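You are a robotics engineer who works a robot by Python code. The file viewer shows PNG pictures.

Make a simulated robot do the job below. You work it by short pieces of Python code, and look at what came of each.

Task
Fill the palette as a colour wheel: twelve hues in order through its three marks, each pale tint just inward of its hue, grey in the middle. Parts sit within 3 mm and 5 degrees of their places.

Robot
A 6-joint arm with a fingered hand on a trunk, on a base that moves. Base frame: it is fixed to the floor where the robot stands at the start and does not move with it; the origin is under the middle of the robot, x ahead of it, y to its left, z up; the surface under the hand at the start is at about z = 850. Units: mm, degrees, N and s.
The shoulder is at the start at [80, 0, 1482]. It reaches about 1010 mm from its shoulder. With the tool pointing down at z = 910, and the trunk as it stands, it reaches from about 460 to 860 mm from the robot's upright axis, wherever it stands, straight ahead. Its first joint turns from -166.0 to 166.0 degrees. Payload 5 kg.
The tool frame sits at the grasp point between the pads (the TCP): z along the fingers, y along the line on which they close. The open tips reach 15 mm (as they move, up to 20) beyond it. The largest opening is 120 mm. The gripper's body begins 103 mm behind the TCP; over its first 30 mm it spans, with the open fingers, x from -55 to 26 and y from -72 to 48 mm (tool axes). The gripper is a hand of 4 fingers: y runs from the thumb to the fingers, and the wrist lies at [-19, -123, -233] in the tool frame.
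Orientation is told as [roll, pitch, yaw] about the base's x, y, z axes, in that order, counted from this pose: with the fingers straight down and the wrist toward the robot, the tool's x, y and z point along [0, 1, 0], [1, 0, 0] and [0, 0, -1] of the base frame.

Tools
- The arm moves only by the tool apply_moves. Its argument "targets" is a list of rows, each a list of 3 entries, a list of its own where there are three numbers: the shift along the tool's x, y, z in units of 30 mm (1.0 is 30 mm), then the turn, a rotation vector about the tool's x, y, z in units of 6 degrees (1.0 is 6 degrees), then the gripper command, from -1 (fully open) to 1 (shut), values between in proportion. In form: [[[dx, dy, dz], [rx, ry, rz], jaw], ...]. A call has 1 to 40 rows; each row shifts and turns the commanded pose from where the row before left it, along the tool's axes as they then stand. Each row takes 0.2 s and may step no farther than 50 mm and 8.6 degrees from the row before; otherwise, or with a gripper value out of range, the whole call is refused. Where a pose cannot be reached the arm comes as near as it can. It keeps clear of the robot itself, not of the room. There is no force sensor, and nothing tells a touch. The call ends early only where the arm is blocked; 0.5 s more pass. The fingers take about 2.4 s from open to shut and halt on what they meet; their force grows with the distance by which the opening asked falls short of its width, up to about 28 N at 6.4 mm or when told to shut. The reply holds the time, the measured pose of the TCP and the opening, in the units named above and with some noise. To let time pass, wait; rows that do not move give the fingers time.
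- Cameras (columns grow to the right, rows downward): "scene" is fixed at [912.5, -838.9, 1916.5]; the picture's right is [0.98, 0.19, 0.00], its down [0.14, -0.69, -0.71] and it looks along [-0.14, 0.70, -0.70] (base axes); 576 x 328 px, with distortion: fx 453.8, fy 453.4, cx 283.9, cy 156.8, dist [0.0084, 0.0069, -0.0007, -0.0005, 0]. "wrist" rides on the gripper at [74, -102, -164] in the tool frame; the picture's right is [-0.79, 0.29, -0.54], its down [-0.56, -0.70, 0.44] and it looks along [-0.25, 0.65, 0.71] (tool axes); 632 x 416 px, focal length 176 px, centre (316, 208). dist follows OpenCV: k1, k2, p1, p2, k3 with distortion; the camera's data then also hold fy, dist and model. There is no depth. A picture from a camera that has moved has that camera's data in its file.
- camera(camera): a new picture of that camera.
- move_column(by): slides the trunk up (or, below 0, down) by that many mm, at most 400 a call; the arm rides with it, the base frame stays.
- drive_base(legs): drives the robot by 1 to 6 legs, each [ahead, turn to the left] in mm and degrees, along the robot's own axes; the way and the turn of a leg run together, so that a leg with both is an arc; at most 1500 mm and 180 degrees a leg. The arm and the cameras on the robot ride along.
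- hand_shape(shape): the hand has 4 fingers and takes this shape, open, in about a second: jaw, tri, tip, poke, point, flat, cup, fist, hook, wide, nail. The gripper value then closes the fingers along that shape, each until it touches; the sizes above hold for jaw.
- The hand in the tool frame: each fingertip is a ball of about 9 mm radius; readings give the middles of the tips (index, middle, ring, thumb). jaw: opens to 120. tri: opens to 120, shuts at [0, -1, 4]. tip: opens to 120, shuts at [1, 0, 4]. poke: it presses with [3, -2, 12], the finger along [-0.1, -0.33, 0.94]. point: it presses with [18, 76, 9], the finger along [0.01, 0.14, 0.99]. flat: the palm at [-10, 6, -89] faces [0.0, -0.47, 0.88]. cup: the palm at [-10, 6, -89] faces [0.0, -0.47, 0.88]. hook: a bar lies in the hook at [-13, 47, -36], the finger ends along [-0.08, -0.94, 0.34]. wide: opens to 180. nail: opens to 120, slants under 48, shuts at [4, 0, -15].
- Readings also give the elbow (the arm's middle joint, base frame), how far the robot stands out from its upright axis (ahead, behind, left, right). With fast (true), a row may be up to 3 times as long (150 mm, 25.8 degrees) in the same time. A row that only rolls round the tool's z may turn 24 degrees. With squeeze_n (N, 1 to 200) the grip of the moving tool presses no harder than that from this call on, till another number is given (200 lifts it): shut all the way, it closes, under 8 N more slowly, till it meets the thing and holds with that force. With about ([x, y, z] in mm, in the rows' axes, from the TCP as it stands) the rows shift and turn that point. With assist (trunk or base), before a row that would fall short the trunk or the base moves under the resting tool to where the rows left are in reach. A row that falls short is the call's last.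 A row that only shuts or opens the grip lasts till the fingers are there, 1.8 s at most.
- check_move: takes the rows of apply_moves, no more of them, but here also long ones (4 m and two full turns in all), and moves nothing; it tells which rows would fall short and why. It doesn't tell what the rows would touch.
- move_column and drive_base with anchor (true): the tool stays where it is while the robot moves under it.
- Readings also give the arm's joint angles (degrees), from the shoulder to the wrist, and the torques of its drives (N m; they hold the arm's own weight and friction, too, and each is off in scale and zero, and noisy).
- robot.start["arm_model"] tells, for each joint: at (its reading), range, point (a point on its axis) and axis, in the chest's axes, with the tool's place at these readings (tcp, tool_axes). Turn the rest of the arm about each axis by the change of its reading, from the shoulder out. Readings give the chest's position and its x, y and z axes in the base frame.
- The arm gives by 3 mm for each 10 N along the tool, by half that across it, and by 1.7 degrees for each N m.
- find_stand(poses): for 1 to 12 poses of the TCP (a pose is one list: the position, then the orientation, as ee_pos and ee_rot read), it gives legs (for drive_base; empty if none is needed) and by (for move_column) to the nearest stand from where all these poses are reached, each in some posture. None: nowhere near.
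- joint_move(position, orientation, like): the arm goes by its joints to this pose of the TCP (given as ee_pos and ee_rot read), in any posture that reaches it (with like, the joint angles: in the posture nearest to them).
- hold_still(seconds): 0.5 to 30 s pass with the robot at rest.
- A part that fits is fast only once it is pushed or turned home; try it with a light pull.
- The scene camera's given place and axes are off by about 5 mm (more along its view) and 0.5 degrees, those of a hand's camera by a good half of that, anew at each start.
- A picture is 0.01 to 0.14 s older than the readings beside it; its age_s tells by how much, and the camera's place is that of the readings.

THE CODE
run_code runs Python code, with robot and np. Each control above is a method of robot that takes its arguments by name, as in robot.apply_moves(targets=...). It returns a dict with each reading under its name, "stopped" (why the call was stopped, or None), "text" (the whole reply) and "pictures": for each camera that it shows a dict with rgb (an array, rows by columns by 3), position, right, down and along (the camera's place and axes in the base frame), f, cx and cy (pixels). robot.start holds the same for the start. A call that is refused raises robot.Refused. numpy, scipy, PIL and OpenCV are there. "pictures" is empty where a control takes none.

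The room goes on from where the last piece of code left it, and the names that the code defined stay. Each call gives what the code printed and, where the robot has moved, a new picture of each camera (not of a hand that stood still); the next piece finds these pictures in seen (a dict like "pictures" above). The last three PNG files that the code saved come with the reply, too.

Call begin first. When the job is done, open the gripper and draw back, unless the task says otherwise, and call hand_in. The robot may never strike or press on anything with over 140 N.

Request:
begin()

```text
The code runs in /workdir/runs/start0.
time: 0.0
ee_pos: [608.6, -230.6, 1164.7]
ee_rot: [-0.1, 0.0, -0.1]
opening: 119.5
shape: jaw
fingertips: [[7.8, 68.1, 4.0], [-14.1, 69.6, 4.8], [-35.6, 68.6, 0.4], [-0.3, -69.1, 1.6]]
joint angles: [31.7, 30.6, 0.0, 112.5, 19.5, -109.3, -19.5]
joint torques: [-1.21, 20.51, 1.19, 7.3, 0.6, 1.37, -0.02]
elbow: [283.6, -125.3, 1150.2]
trunk travel left (down, up): [-761.0, 79.0]
robot x, y, heading: [1.7, -2.8, 0.0]
stands out: [700.0, 296.0, 338.0, 338.0]
chest position: [0.3, 0.1, 1481.5]
chest axes: [[1.0, 0.0, -0.0001], [0.0, 1.0, 0.0001], [0.0001, -0.0001, 1.0]]
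at 0 s; pictures: scene, wrist
```

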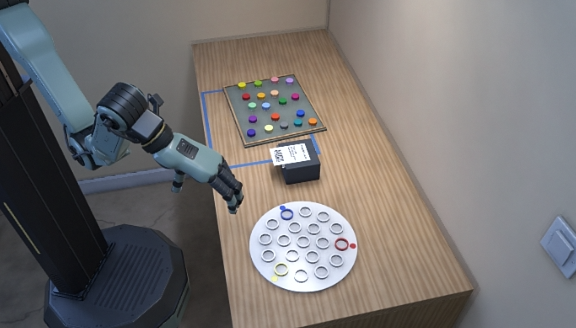

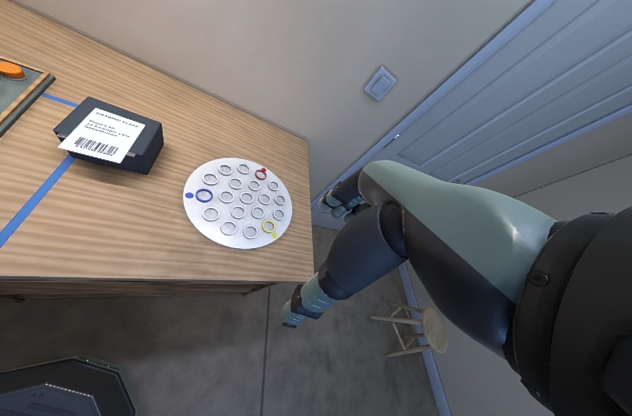

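```python
import numpy as np, cv2
from PIL import Image
print(robot.start.keys())
for k,v in robot.start.items():
    if k not in ('pictures','text'): print(k,v)
for c,p in robot.start['pictures'].items():
    print(c,{k:v for k,v in p.items() if k!='rgb'})
s=robot.start['pictures']['scene']['rgb']
def up(im,box,k,name):
    x0,y0,x1,y1=box
    Image.fromarray(np.ascontiguousarray(im[y0:y1,x0:x1])).resize(((x1-x0)*k,(y1-y0)*k),Image.BICUBIC).save(name)
up(s,(200,60,350,190),7,'a.png')
up(s,(235,190,370,300),8,'b.png')
up(robot.start['pictures']['wrist']['rgb'],(170,140,310,260),8,'c.png')
```

```text
dict_keys(['stopped', 'text', 'time', 'ee_pos', 'ee_rot', 'opening', 'shape', 'fingertips', 'joint angles', 'joint torques', 'elbow', 'trunk travel left (down, up)', 'robot x, y, heading', 'stands out', 'chest position', 'chest axes', 'pictures', 'arm_model'])
stopped None
time 0.0
ee_pos [608.6, -230.6, 1164.7]
ee_rot [-0.1, 0.0, -0.1]
opening 119.5
shape jaw
fingertips [[7.8, 68.1, 4.0], [-14.1, 69.6, 4.8], [-35.6, 68.6, 0.4], [-0.3, -69.1, 1.6]]
joint angles [31.7, 30.6, 0.0, 112.5, 19.5, -109.3, -19.5]
joint torques [-1.21, 20.51, 1.19, 7.3, 0.6, 1.37, -0.02]
elbow [283.6, -125.3, 1150.2]
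trunk travel left (down, up) [-761.0, 79.0]
robot x, y, heading [1.7, -2.8, 0.0]
stands out [700.0, 296.0, 338.0, 338.0]
chest position [0.3, 0.1, 1481.5]
chest axes [[1.0, 0.0, -0.0001], [0.0, 1.0, 0.0001], [0.0001, -0.0001, 1.0]]
arm_model {'at': [31.66, 30.61, 0.0, 112.49, 19.54, -109.34, -19.52], 'range': [[-164.0, 164.0], [-66.0, 124.0], [0.0, 0.0], [2.0, 147.0], [-164.0, 164.0], [-115.0, 115.0], [-172.0, 172.0]], 'point': [[79.9, 0.1, 105.1], [79.9, 0.1, 0.1], [132.8, -32.5, -105.0], [284.7, -126.2, -330.5], [366.6, -176.7, -266.8], [484.7, -249.5, -81.9], [526.9, -249.6, -137.8]], 'axis': [[0.0001, -0.0001, -1.0], [-0.5249, -0.8512, 0.0], [0.0, 0.0, 0.0], [-0.5249, -0.8512, 0.0], [0.5109, -0.315, 0.7998], [-0.2669, -0.9426, -0.2008], [0.6019, -0.0003, -0.7986]], 'slides': [False, False, False, False, False, False, False], 'tcp': [607.7, -230.2, -314.9], 'tool_axes': [[0.0, 1.0, -0.0004], [1.0, 0.0, 0.0001], [0.0001, -0.0004, -1.0]]}
scene {'position': array([ 912.5, -838.9, 1916.5]), 'right': array([0.981 , 0.1938, 0.    ]), 'down': array([ 0.136 , -0.6883, -0.7125]), 'along': array([-0.1381,  0.699 , -0.7016]), 'f': 453.8, 'cx': 283.9, 'cy': 156.8, 'fy': 453.4, 'dist': array([ 0.0084,  0.0069, -0.0007, -0.0005,  0.    ]), 'model': 'radial', 'age_s': 0.085}
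wrist {'position': array([ 506.3, -156. , 1331.1]), 'right': array([ 0.2878, -0.7891,  0.5426]), 'down': array([-0.7002, -0.5599, -0.4429]), 'along': array([ 0.6534, -0.2525, -0.7137]), 'f': 175.8, 'cx': 316.0, 'cy': 208.0, 'age_s': 0.013}
at 0 s; pictures: a.png, b.png, c.png
```

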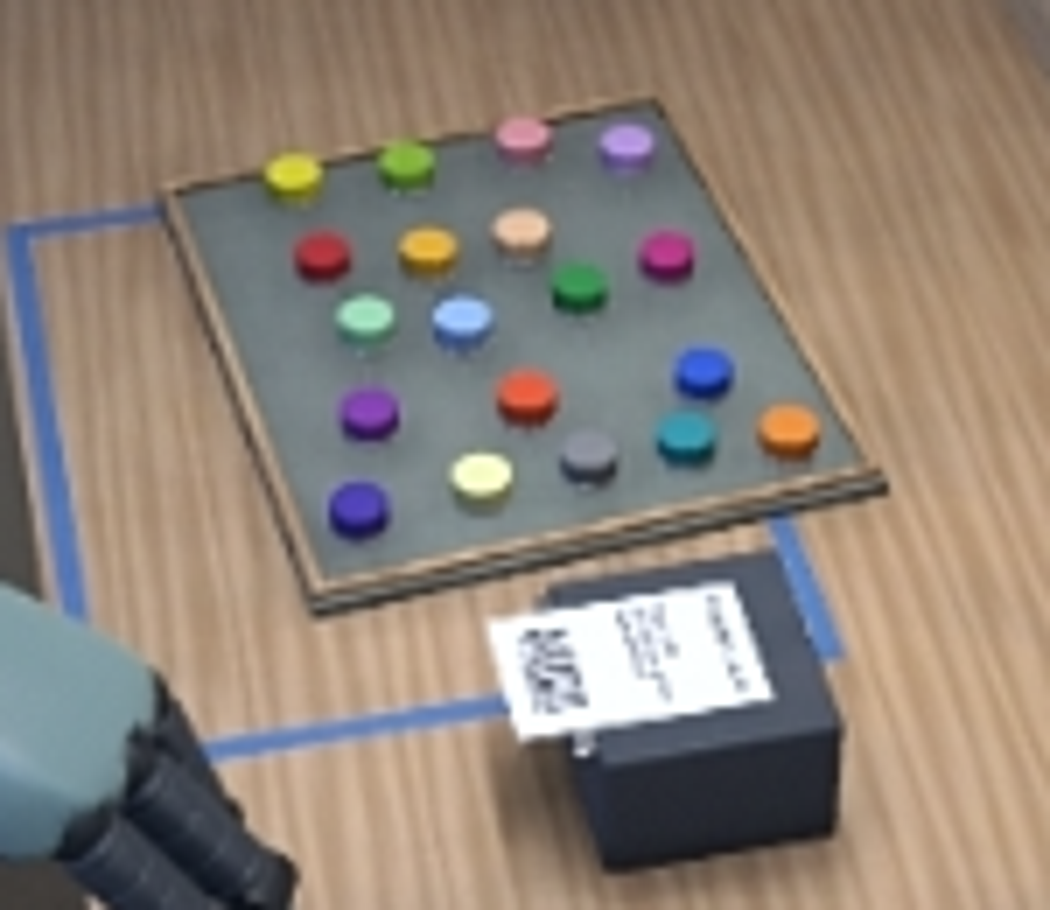

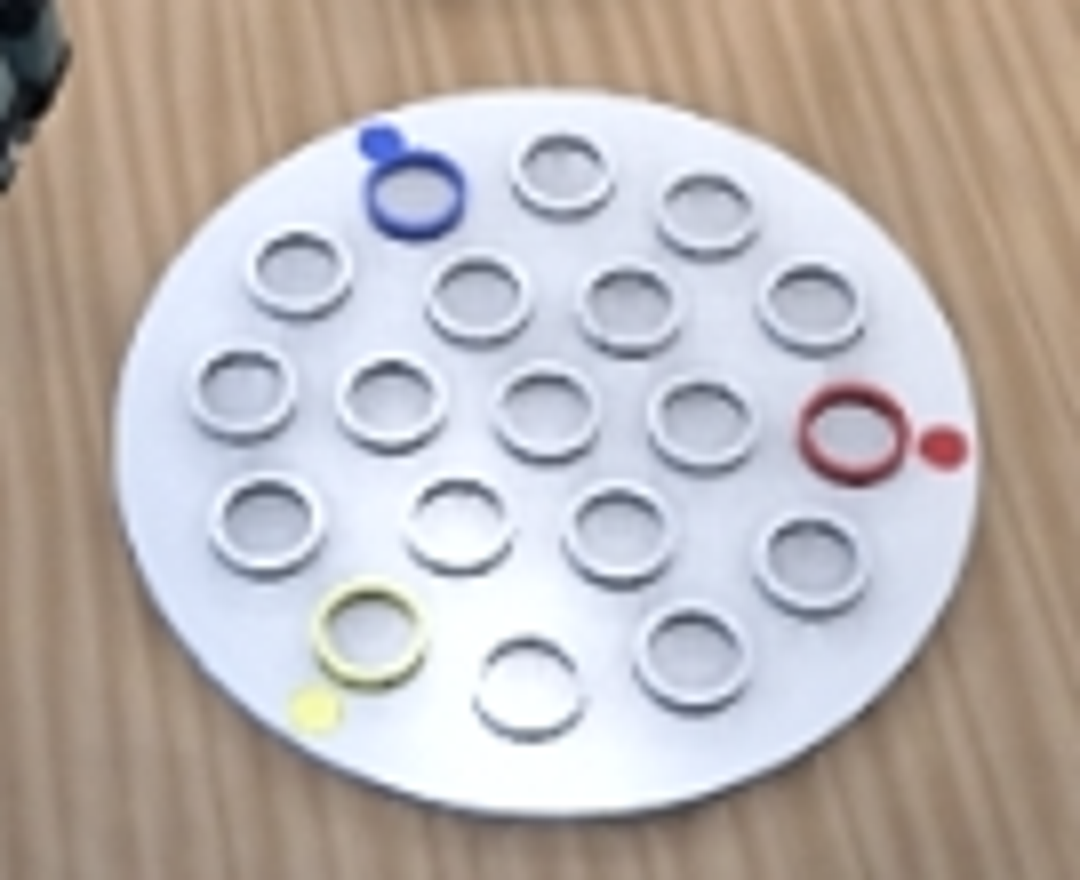

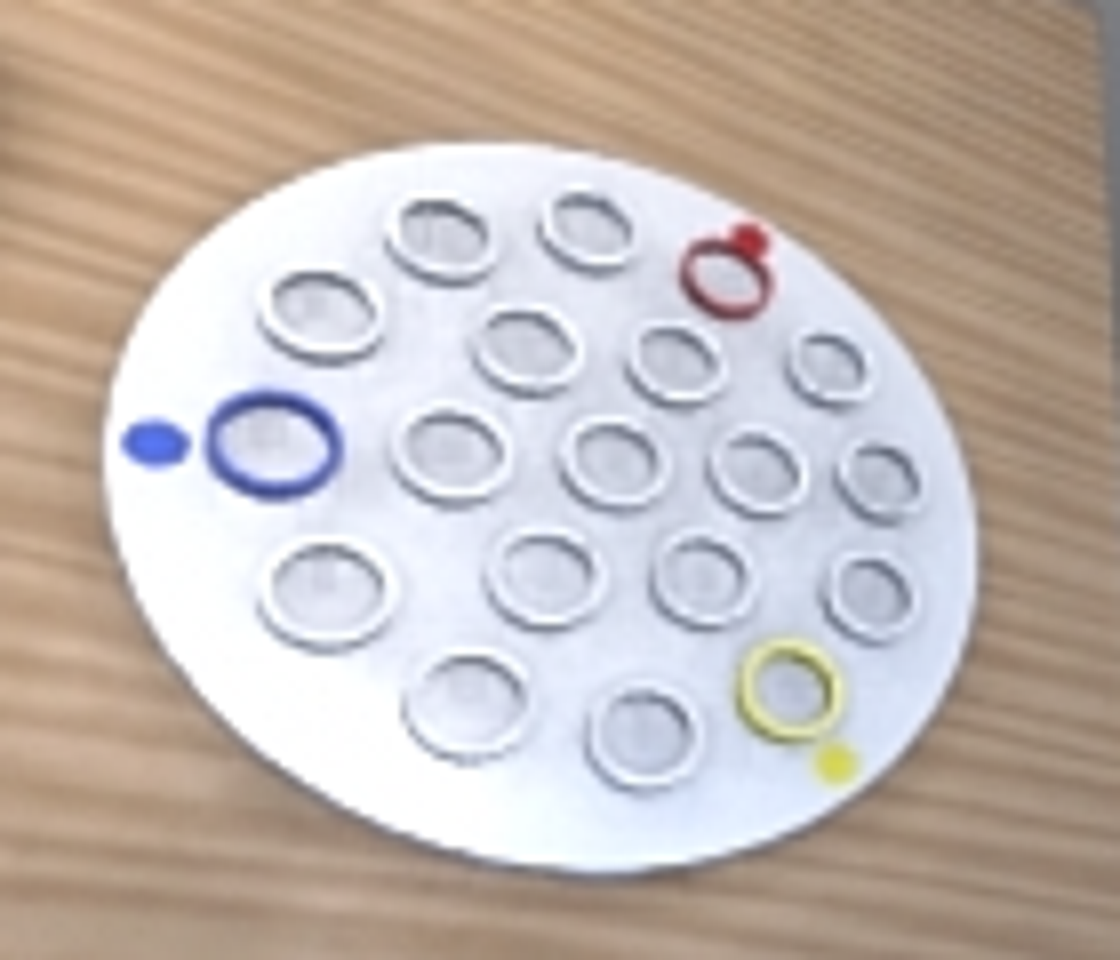

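```python
from scipy.spatial.transform import Rotation as Rot
np.set_printoptions(precision=2,suppress=True,linewidth=160)
def ray(p,u,v):
    fy=p.get('fy',p['f'])
    if 'dist' in p:
        K=np.array([[p['f'],0,p['cx']],[0,fy,p['cy']],[0,0,1.]])
        x,y=cv2.undistortPoints(np.array([[[u,v]]],float),K,np.array(p['dist']))[0,0]
    else: x,y=(u-p['cx'])/p['f'],(v-p['cy'])/fy
    d=np.array(p['right'])*x+np.array(p['down'])*y+np.array(p['along'])
    return d/np.linalg.norm(d)
def bp(p,u,v,z):
    d=ray(p,u,v);o=np.array(p['position']);return o+d*(z-o[2])/d[2]
def proj(p,X):
    X=np.atleast_2d(X)-p['position']
    x=X@p['right']/(X@p['along']);y=X@p['down']/(X@p['along'])
    if 'dist' in p:
        k1,k2,p1,p2,k3=p['dist'];r2=x*x+y*y;g=1+k1*r2+k2*r2*r2
        x,y=x*g+2*p1*x*y+p2*(r2+2*x*x),y*g+p1*(r2+2*y*y)+2*p2*x*y
    return np.c_[p['cx']+p['f']*x,p['cy']+p.get('fy',p['f'])*y]
S0=robot.start['pictures']['scene'];W0=robot.start['pictures']['wrist']
dpx=dict(yellow=(294,173),ygreen=(407,160),pink=(523,135),lilac=(627,143),red=(322,252),amber=(428,246),peach=(521,228),magenta=(667,252),green=(579,283),mint=(365,314),sky=(462,315),blue=(703,369),violet=(369,410),redor=(526,392),orange=(788,426),teal=(686,433),grey=(588,453),cream=(481,473),indigo=(358,505))
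D0={}
for k,(u,v) in dpx.items():
    D0[k]=bp(S0,200+(u+.5)/7-.5,60+(v+.5)/7-.5,870);print(k,D0[k])
for n,(u,v) in dict(c1=(160,192),c2=(655,100),c3=(885,470),c4=(312,598),box1=(605,768),box2=(838,725),box3=(775,552),b1=(605,868),b2=(835,835)).items():
    print(n,bp(S0,200+u/7,60+v/7,858),bp(S0,200+u/7,60+v/7,920))
for n,a,b in [('blue',(415,192),(274,443)),('red',(853,430),(726,277)),('yel',(370,632),(790,690)),('mid',(546,411),(612,461))]:
    ua,va=235+(a[0]+.5)/8-.5,190+(a[1]+.5)/8-.5; ub,vb=170+(b[0]+.5)/8-.5,140+(b[1]+.5)/8-.5
    print(n,bp(S0,ua,va,860),bp(W0,ub,vb,860))
```

```text
yellow [465.1  569.42 870.  ]
ygreen [524.27 593.85 870.  ]
pink [583.26 630.31 870.  ]
lilac [642.71 634.1  870.  ]
red [498.94 501.6  870.  ]
amber [554.24 518.07 870.  ]
peach [600.55 543.91 870.  ]
magenta [683.   538.04 870.  ]
green [641.45 501.75 870.  ]
mint [535.12 453.26 870.  ]
sky [585.89 462.44 870.  ]
blue [719.25 442.47 870.  ]
violet [556.51 376.26 870.  ]
redor [632.63 406.14 870.  ]
orange [769.67 405.4  870.  ]
teal [719.48 389.84 870.  ]
grey [673.51 364.76 870.  ]
cream [623.73 339.15 870.  ]
indigo [569.02 303.54 870.  ]
c1 [393.26 550.87 858.  ] [423.68 469.47 920.  ]
c2 [649.88 693.87 858.  ] [665.26 604.09 920.  ]
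c3 [823.52 392.78 858.  ] [828.73 320.64 920.  ]
c4 [561.84 243.95 858.  ] [582.38 180.52 920.  ]
box1 [723.7  158.86 858.  ] [734.76 100.42 920.  ]
box2 [825.35 207.37 858.  ] [830.46 146.08 920.  ]
box3 [778.08 320.64 858.  ] [785.96 252.72 920.  ]
b1 [735.49  97.92 858.  ] [745.86  43.05 920.  ]
b2 [833.72 137.77 858.  ] [838.33  80.56 920.  ]
blue [758.09 -18.74 860.  ] [745.63 -21.76 860.  ]
red [927.27 -92.01 860.  ] [916.49 -94.11 860.  ]
yel [ 778.55 -202.96  860.  ] [ 768.64 -205.5   860.  ]
mid [ 821.33 -104.86  860.  ] [ 810.15 -105.95  860.  ]
at 0 s; pictures: none, as the robot has not moved
```

```python
import time
for u,v in [(192,45),(207,150),(222,245),(233,327),(475,290),(325,29)]:
    print(bp(S0,u,v,850))
for u,v in [(0,276),(160,280),(314,282),(309,140)]:
    print('w',bp(W0,u,v,850))
def P(x,y,z):
    return [x,y,z,0,0,float(np.degrees(np.arctan2(y,x)))]
r=robot.find_stand(poses=[P(920,-92,865),P(770,-205,865),P(880,-200,865),P(640,634,865),P(770,405,865),P(565,303,865),P(465,569,865),P(920,-92,1000),P(640,634,1000)])
print(r['text'])
```

```text
[162.82 841.75 850.  ]
[439.73 205.29 850.  ]
[ 601.02 -155.08  850.  ]
[ 695.72 -377.55  850.  ]
[1280.56 -161.38  850.  ]
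[ 726.05 1098.78  850.  ]
w [471.45  89.51 850.  ]
w [545.18 -79.67 850.  ]
w [ 694.95 -410.38  850.  ]
w [1284.93 -159.85  850.  ]
legs: [[0.0, 26.6], [167.7, 0.0], [0.0, -26.6]]
by: -200.0
at 0 s; pictures: scene, wrist
```

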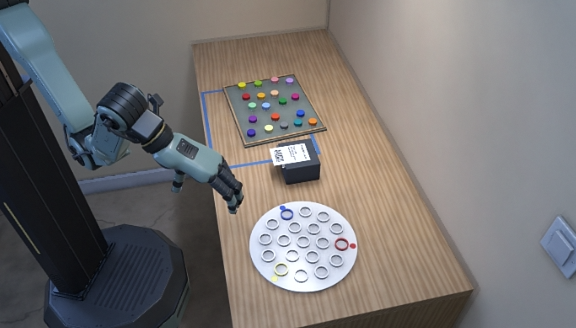

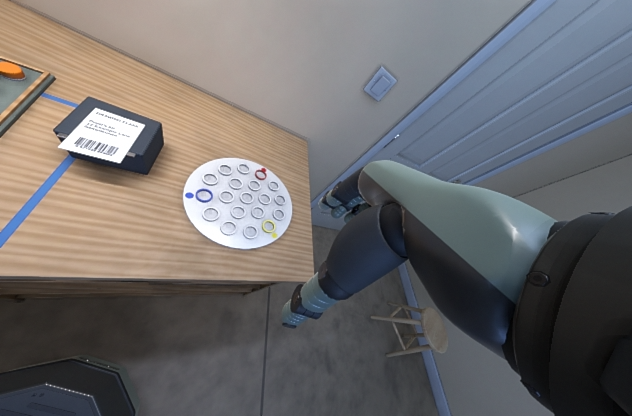

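```python
im=S0['rgb'].copy()
k=4
big=np.array(Image.fromarray(im).resize((576*k,328*k),Image.BICUBIC))
big=(255*(big/255.)**0.6).astype(np.uint8)
for z,col in [(0,(255,0,0)),(250,(0,255,0))]:
    a=np.radians(np.arange(0,360,5));X=np.c_[338*np.cos(a),338*np.sin(a),z+0*a]
    for u,v in proj(S0,X): cv2.circle(big,(int((u+.5)*k),int((v+.5)*k)),2,col,-1)
Image.fromarray(big[600:,:1100]).save('a.png')
w=W0['rgb']
big=np.array(Image.fromarray(w).resize((632*k,416*k),Image.BICUBIC))
big=(255*(big/255.)**0.6).astype(np.uint8)
for z,col in [(0,(255,0,0)),(250,(0,255,0))]:
    a=np.radians(np.arange(-90,90,5));X=np.c_[338*np.cos(a),338*np.sin(a),z+0*a]
    for u,v in proj(W0,X): cv2.circle(big,(int((u+.5)*k),int((v+.5)*k)),2,col,-1)
Image.fromarray(big[900:,:1400]).save('b.png')
```

```text
at 0 s; pictures: a.png, b.png
```

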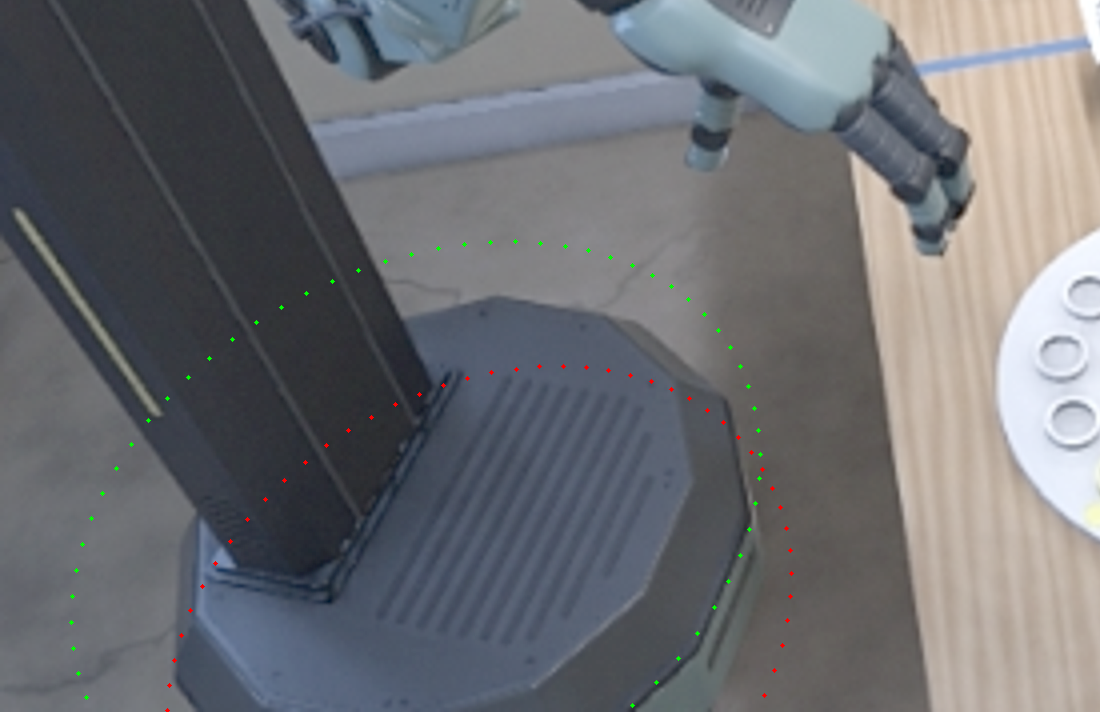

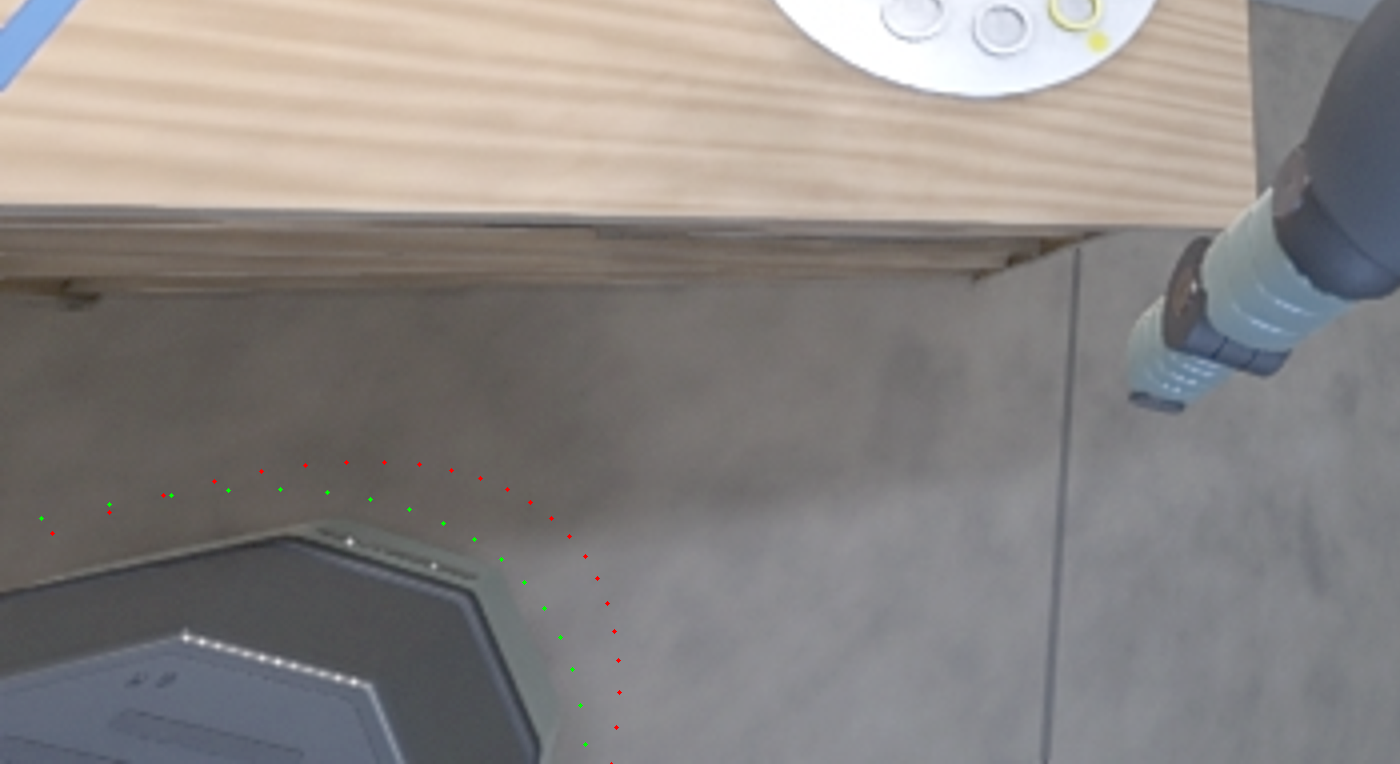

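```python
r=robot.drive_base(legs=[[90,0]]);print(r['text'])
r=robot.move_column(by=-120);print(r['text'])
r=robot.hand_shape(shape='tip');print(r['text'])
```

```text
time: 1.6
ee_pos: [701.6, -231.6, 1165.2]
ee_rot: [-0.1, 0.1, -0.1]
opening: 119.6
shape: jaw
fingertips: [[7.8, 68.1, 4.0], [-14.1, 69.6, 4.8], [-35.6, 68.6, 0.4], [-0.3, -69.1, 1.6]]
joint angles: [31.7, 30.6, 0.0, 112.5, 19.5, -109.3, -19.5]
joint torques: [-1.32, 20.16, 0.94, 7.32, 0.54, 1.24, -0.04]
elbow: [376.1, -124.9, 1153.9]
trunk travel left (down, up): [-761.0, 79.0]
robot x, y, heading: [90.6, 2.6, -0.1]
stands out: [702.0, 296.0, 338.0, 338.0]
chest position: [93.2, -0.3, 1481.3]
chest axes: [[1.0, 0.0, -0.0019], [0.0, 1.0, 0.0001], [0.0019, -0.0001, 1.0]]
time: 3.6
ee_pos: [698.7, -230.9, 1047.1]
ee_rot: [-0.1, 0.0, -0.1]
opening: 119.6
shape: jaw
fingertips: [[7.8, 68.1, 4.0], [-14.1, 69.6, 4.8], [-35.6, 68.6, 0.4], [-0.3, -69.1, 1.6]]
joint angles: [31.7, 30.4, 0.0, 112.4, 19.5, -109.0, -19.6]
joint torques: [-1.12, 20.36, 1.41, 6.8, 0.64, 1.46, -0.06]
elbow: [374.8, -122.1, 1034.4]
trunk travel left (down, up): [-641.0, 199.0]
robot x, y, heading: [90.4, 2.6, -0.1]
stands out: [700.0, 296.0, 338.0, 338.0]
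chest position: [91.4, 0.2, 1364.1]
chest axes: [[1.0, 0.0, 0.0002], [0.0, 1.0, 0.0], [-0.0002, 0.0, 1.0]]
time: 4.5
ee_pos: [698.7, -230.9, 1046.6]
ee_rot: [-0.1, 0.0, -0.1]
opening: 115.9
shape: tip
fingertips: [[0.9, 63.0, 4.5], [-12.0, -3.8, -52.8], [-33.8, -9.1, -59.2], [0.3, -69.4, 2.0]]
joint angles: [31.7, 30.4, 0.0, 112.4, 19.5, -109.0, -19.6]
joint torques: [-0.93, 20.17, 1.38, 7.91, 0.66, 1.37, -0.1]
elbow: [374.8, -122.1, 1034.4]
trunk travel left (down, up): [-641.0, 199.0]
robot x, y, heading: [90.4, 2.6, -0.1]
stands out: [683.0, 296.0, 338.0, 338.0]
chest position: [91.6, 0.1, 1364.0]
chest axes: [[1.0, 0.0, 0.0], [0.0, 1.0, 0.0001], [0.0, -0.0001, 1.0]]
at 4 s; pictures: scene, wrist
```

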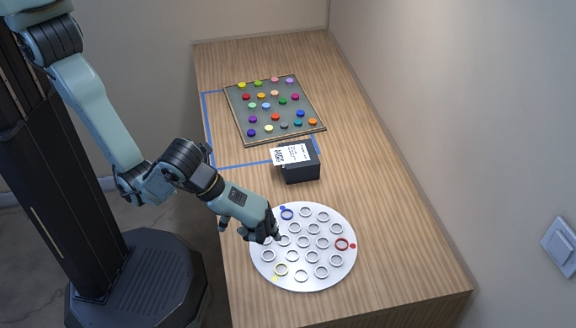

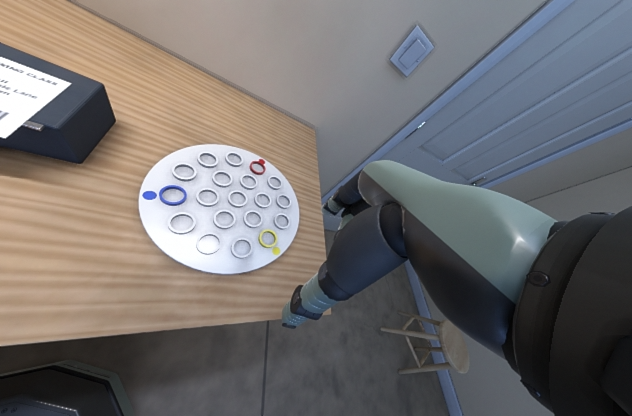

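```python
R0=np.array([[0,1,0],[1,0,0],[0,0,-1.]]).T
def Rof(rpy): return Rot.from_euler('xyz',rpy,degrees=True).as_matrix()@R0
st=dict(r=r,jaw=-1.0)
LOG=[]
def rows_for(p0,Ra,wps,step=40,rstep=7):
    rows=[];p=np.array(p0,float);R=Ra.copy()
    for wp in wps:
        p1,rpy,jaw=wp[:3]; s=wp[3] if len(wp)>3 else step
        p1=np.array(p1,float);R1=Rof(rpy)
        rv=Rot.from_matrix(R.T@R1).as_rotvec()
        n=int(max(1,np.ceil(np.linalg.norm(p1-p)/s),np.ceil(np.degrees(np.linalg.norm(rv))/rstep)))
        dp=(p1-p)/n
        for i in range(n):
            rows.append([list(map(float,R.T@dp/30)),list(map(float,np.degrees(rv/n)/6)),float(jaw)])
            R=R@Rot.from_rotvec(rv/n).as_matrix()
        p=p1
    return rows
def do(rows,**kw):
    r=robot.apply_moves(targets=rows,**kw);st['r']=r;st['jaw']=rows[-1][2]
    if r['stopped']: print('STOPPED',r['stopped'],r['text'])
    return r
def path(wps,**kw):
    r=st['r']
    return do(rows_for(r['ee_pos'],Rof(r['ee_rot']),wps),**kw)
def go(p,rpy,jaw=None,step=40,**kw):
    return path([(p,rpy,st['jaw'] if jaw is None else jaw,step)],**kw)
def grip(j,n=1,**kw):
    return do([[[0,0,0],[0,0,0],float(j)]]*n,**kw)
def show(r=None):
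    r=r or st['r'];print(r['time'],r['ee_pos'],r['ee_rot'],'open',r['opening'],'tips',r['fingertips'][0],r['fingertips'][3],'J',r['joint angles'])
for j in (-0.5,0,0.2,0.4,0.6,0.8,1.0,0.2):
    r=grip(j,2);print(j,end=' ');show(r)
print(r['text'],r['pictures'].keys())
c=robot.camera(camera='wrist');print(c['text'],c.keys())
```

```text
-0.5 6.2 [699.6, -232.1, 1046.7] [-0.1, 0.0, -0.1] open 91.0 tips [0.1, 51.8, 5.3] [0.2, -52.9, 3.7] J [31.7, 30.4, 0.0, 112.4, 19.5, -109.0, -19.7]
0 7.5 [699.6, -232.1, 1046.7] [-0.1, 0.0, -0.1] open 59.6 tips [-0.2, 37.4, 4.6] [-0.6, -40.4, 2.4] J [31.7, 30.4, 0.0, 112.3, 19.5, -109.0, -19.7]
0.2 8.8 [699.6, -232.1, 1046.7] [-0.1, 0.0, -0.1] open 49.9 tips [0.6, 32.4, 4.2] [-0.6, -33.8, 3.3] J [31.7, 30.4, 0.0, 112.3, 19.5, -109.0, -19.7]
0.4 10.0 [699.6, -232.1, 1046.7] [-0.1, 0.0, -0.1] open 33.9 tips [1.0, 26.9, 4.5] [0.1, -28.0, 4.5] J [31.7, 30.4, 0.0, 112.3, 19.5, -109.0, -19.7]
0.6 11.1 [699.6, -232.1, 1046.7] [-0.1, 0.0, -0.1] open 23.0 tips [0.4, 20.6, 5.0] [-0.2, -21.4, 3.1] J [31.7, 30.4, 0.0, 112.3, 19.5, -109.0, -19.7]
0.8 12.3 [699.6, -232.1, 1046.7] [-0.1, 0.0, -0.1] open 13.7 tips [2.1, 14.9, 4.7] [0.5, -16.4, 3.0] J [31.7, 30.4, 0.0, 112.3, 19.5, -109.0, -19.7]
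1.0 13.8 [699.6, -232.1, 1046.7] [-0.1, 0.0, -0.1] open 0.0 tips [3.1, 5.7, 5.0] [-0.8, -4.7, 2.2] J [31.7, 30.4, 0.0, 112.4, 19.5, -109.0, -19.7]
0.2 15.2 [699.6, -232.1, 1046.7] [-0.1, 0.0, -0.1] open 47.6 tips [0.1, 32.2, 5.2] [0.1, -34.4, 2.3] J [31.7, 30.4, 0.0, 112.3, 19.5, -109.0, -19.7]
time: 15.2
ee_pos: [699.6, -232.1, 1046.7]
ee_rot: [-0.1, 0.0, -0.1]
opening: 47.6
shape: tip
fingertips: [[0.1, 32.2, 5.2], [-11.3, -3.5, -55.8], [-32.8, -8.0, -66.0], [0.1, -34.4, 2.3]]
joint angles: [31.7, 30.4, 0.0, 112.3, 19.5, -109.0, -19.7]
joint torques: [-0.91, 20.66, 0.96, 7.67, 0.68, 1.26, 0.02]
elbow: [374.8, -122.1, 1034.4]
joints allow a turn about the tool's z of: [70.0, -30.0]
trunk travel left (down, up): [-641.0, 199.0]
robot x, y, heading: [90.4, 2.6, -0.1]
stands out: [670.0, 296.0, 338.0, 338.0]
chest position: [91.7, 0.1, 1364.0]
chest axes: [[1.0, 0.0, -0.0001], [0.0, 1.0, 0.0001], [0.0001, -0.0001, 1.0]] dict_keys([])
taken dict_keys(['stopped', 'text', 'taken', 'pictures'])
at 15 s; pictures: scene, wrist
```

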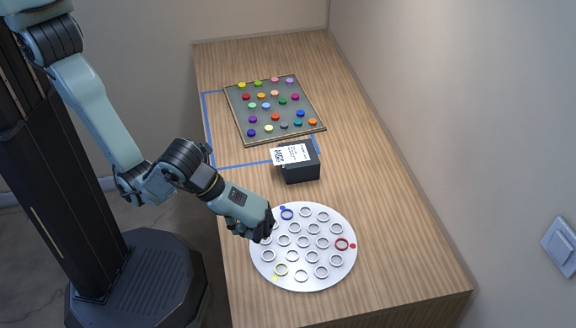

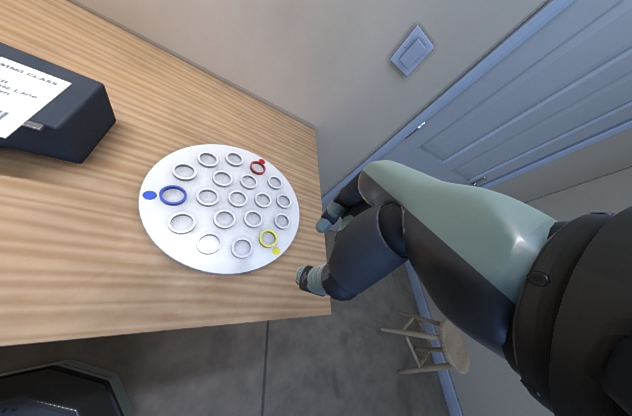

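```python
import pickle
def snap(tag='',wait=0.5):
    if wait: st['r']=robot.hold_still(seconds=wait)
    p=robot.camera(camera='wrist')['pictures']['wrist']
    r=st['r']
    e=dict(tag=tag,pic=p,pos=np.array(r['ee_pos']),rot=np.array(r['ee_rot']),J=np.array(r['joint angles']),tips=np.array(r['fingertips']),chest=np.array(r['chest position']),cax=np.array(r['chest axes']),opening=r['opening'],t=r['time'])
    LOG.append(e);return e
def sheet(ims,name,cols=2,k=1):
    ims=[cv2.resize(i,None,fx=k,fy=k,interpolation=cv2.INTER_CUBIC) if k!=1 else i for i in ims]
    h=max(i.shape[0] for i in ims);w=max(i.shape[1] for i in ims)
    rws=(len(ims)+cols-1)//cols
    o=np.zeros((rws*h,cols*w,3),np.uint8)
    for n,i in enumerate(ims): o[n//cols*h:n//cols*h+i.shape[0],n%cols*w:n%cols*w+i.shape[1]]=i
    Image.fromarray(o).save(name)
n0=len(LOG)
for p,y in [([760,-200,970],-10),([830,-230,940],-15),([900,-200,940],-10),([880,-130,930],5),([800,-170,920],-25),([740,-140,940],-10)]:
    go(p,[0,0,y]);show();e=snap('pal');show();print('   elbow',st['r']['elbow'],e['pic']['position'],Rof(e['rot']).T@(e['pic']['position']-e['pos']))
sheet([e['pic']['rgb'] for e in LOG[n0:]],'a.png')
```

```text
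16.3 [757.7, -195.1, 969.3] [0.0, 0.1, -9.6] open 47.6 tips [0.1, 32.2, 5.2] [0.1, -34.4, 2.3] J [22.8, 26.3, 0.0, 103.3, 8.0, -93.4, -10.2]
16.8 [756.9, -195.7, 968.0] [0.0, -0.1, -9.6] open 47.6 tips [0.1, 32.2, 5.2] [0.1, -34.4, 2.3] J [22.8, 26.3, 0.0, 103.2, 8.0, -93.2, -10.2]
   elbow [368.6, -81.4, 1014.0] [ 668.6 -106.4 1132.6] [  73.32 -101.67 -164.78]
17.8 [831.2, -232.4, 940.6] [0.1, 0.6, -15.1] open 47.4 tips [0.1, 32.2, 5.2] [0.1, -34.4, 2.3] J [22.2, 34.5, 0.0, 83.4, 4.3, -81.6, -6.2]
18.3 [831.2, -232.1, 940.1] [0.0, 0.2, -15.3] open 47.4 tips [0.1, 32.2, 5.2] [0.1, -34.4, 2.3] J [22.1, 34.4, 0.0, 83.5, 4.2, -81.4, -6.2]
   elbow [413.4, -98.9, 1049.2] [ 753.7 -134.7 1107.2] [  73.5  -101.04 -166.75]
19.1 [900.7, -198.4, 940.2] [0.1, 0.3, -9.9] open 47.4 tips [0.1, 32.2, 5.2] [0.1, -34.4, 2.3] J [18.0, 42.9, 0.0, 67.4, 5.0, -73.9, -7.9]
19.6 [900.8, -198.5, 939.9] [0.1, 0.0, -9.8] open 47.4 tips [0.1, 32.2, 5.2] [0.1, -34.4, 2.3] J [18.0, 42.7, 0.0, 67.6, 5.1, -73.7, -7.9]
   elbow [459.5, -94.1, 1091.4] [ 812.8 -109.5 1104.6] [  73.01 -101.86 -164.57]
20.7 [880.2, -130.8, 931.0] [0.1, -0.2, 4.9] open 47.4 tips [0.1, 32.2, 5.2] [0.1, -34.4, 2.3] J [15.3, 37.8, 0.0, 75.2, 12.4, -77.7, -18.9]
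21.2 [880.2, -130.8, 931.0] [0.1, -0.3, 4.7] open 47.4 tips [0.1, 32.2, 5.2] [0.1, -34.4, 2.3] J [15.3, 37.9, 0.0, 75.2, 12.4, -77.8, -18.9]
   elbow [442.3, -72.9, 1068.0] [ 771.2  -66.4 1094.8] [  73.4  -102.5  -164.21]
22.7 [799.2, -171.4, 921.0] [-0.1, -0.3, -25.1] open 47.4 tips [0.1, 32.2, 5.2] [0.1, -34.4, 2.3] J [14.9, 25.9, 0.0, 94.6, -6.3, -83.7, 8.7]
23.2 [799.6, -171.5, 921.4] [-0.3, -0.1, -24.9] open 47.4 tips [0.1, 32.2, 5.2] [0.1, -34.4, 2.3] J [14.9, 26.0, 0.0, 94.5, -6.3, -83.9, 8.6]
   elbow [377.4, -55.6, 1016.2] [ 737.3  -60.3 1085.9] [  73.77 -103.04 -165.07]
24.3 [739.5, -139.5, 940.5] [0.0, 0.0, -10.0] open 47.4 tips [0.1, 32.2, 5.2] [0.1, -34.4, 2.3] J [17.2, 19.7, 0.0, 108.4, 4.3, -91.4, -5.7]
24.8 [739.4, -139.6, 940.5] [0.1, 0.1, -10.0] open 47.4 tips [0.1, 32.2, 5.2] [0.1, -34.4, 2.3] J [17.2, 19.8, 0.0, 108.3, 4.3, -91.5, -5.6]
   elbow [337.4, -52.8, 994.1] [ 652.2  -51.6 1105.5] [  71.81 -101.44 -164.7 ]
at 25 s; pictures: scene, wrist, a.png
```

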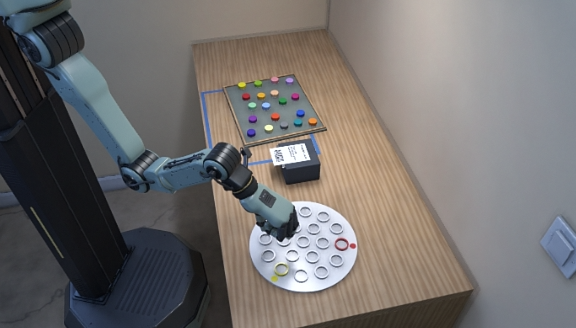

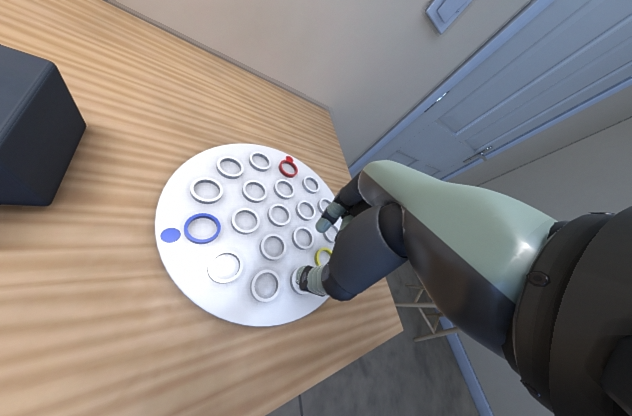

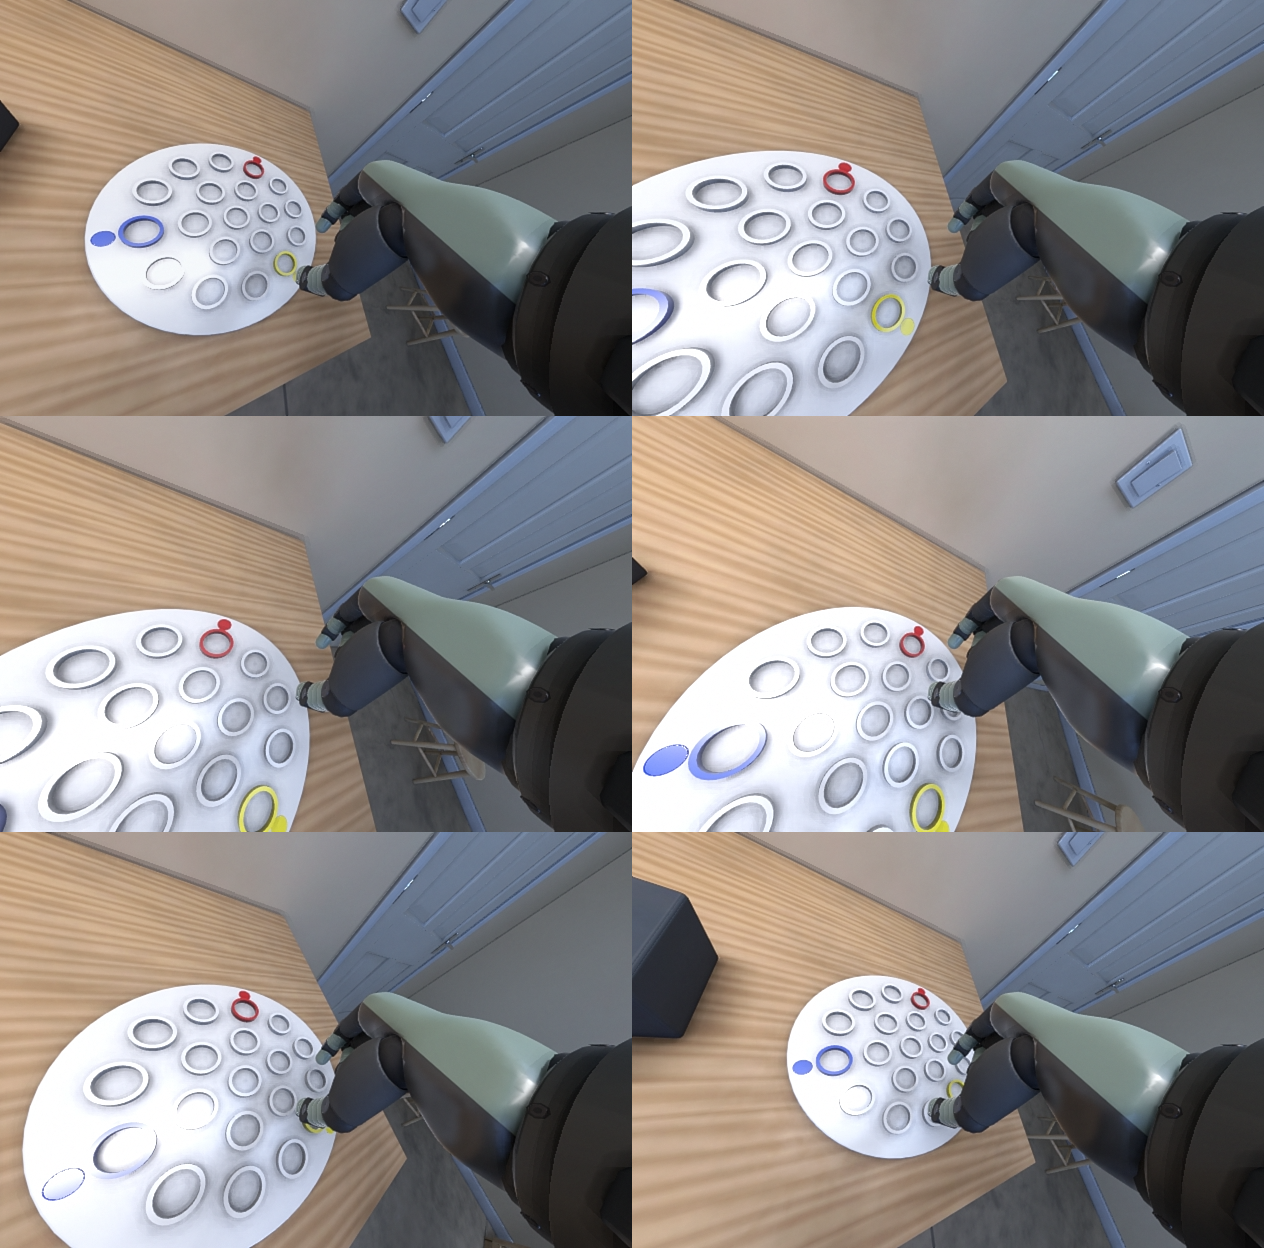

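```python
def rect(p,c,z,half,k):
    # top view: picture up = +x, picture right = -y
    n=int(2*half*k);g=(np.arange(n)+.5)/k-half
    X=c[0]-g[:,None]+0*g[None,:];Y=c[1]-g[None,:]+0*g[:,None]
    P=np.c_[X.ravel(),Y.ravel(),np.full(n*n,z)]
    uv=proj(p,P).astype(np.float32)
    uv[((P-p['position'])@p['along'])<10]=-10
    return cv2.remap(p['rgb'],uv[:,0].reshape(n,n),uv[:,1].reshape(n,n),cv2.INTER_CUBIC)
def camR(p): return np.array([p['right'],p['down'],p['along']]).T
for e in LOG:
    print(Rot.from_matrix(Rof(e['rot']).T@camR(e['pic'])).as_euler('xyz',degrees=True),e['chest'],e['cax'][2]*1000)
sheet([rect(e['pic'],(812,-106),860,160,2) for e in LOG],'a.png',3)
sheet([rect(LOG[i]['pic'],(812,-106),860,160,4) for i in (1,)],'b.png',1)
```

```text
[ 31.77  32.7  159.94] [  91.3   -0.3 1363.2] [   0.1    0.  1000. ]
[ 31.69  32.66 159.74] [  91.4   -0.5 1363.2] [   0.3   -0.2 1000. ]
[ 31.82  32.79 160.11] [  90.3   -0.4 1363.6] [   0.    0. 1000.]
[ 31.85  32.8  159.9 ] [  91.1   -1.  1362.7] [   0.1   -0.2 1000. ]
[ 31.86  32.75 160.  ] [  91.4    0.6 1362.7] [   0.    0. 1000.]
[ 31.81  32.86 159.9 ] [  91.6    0.5 1362.7] [   0.2    0.  1000. ]
at 25 s; pictures: a.png, b.png
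```

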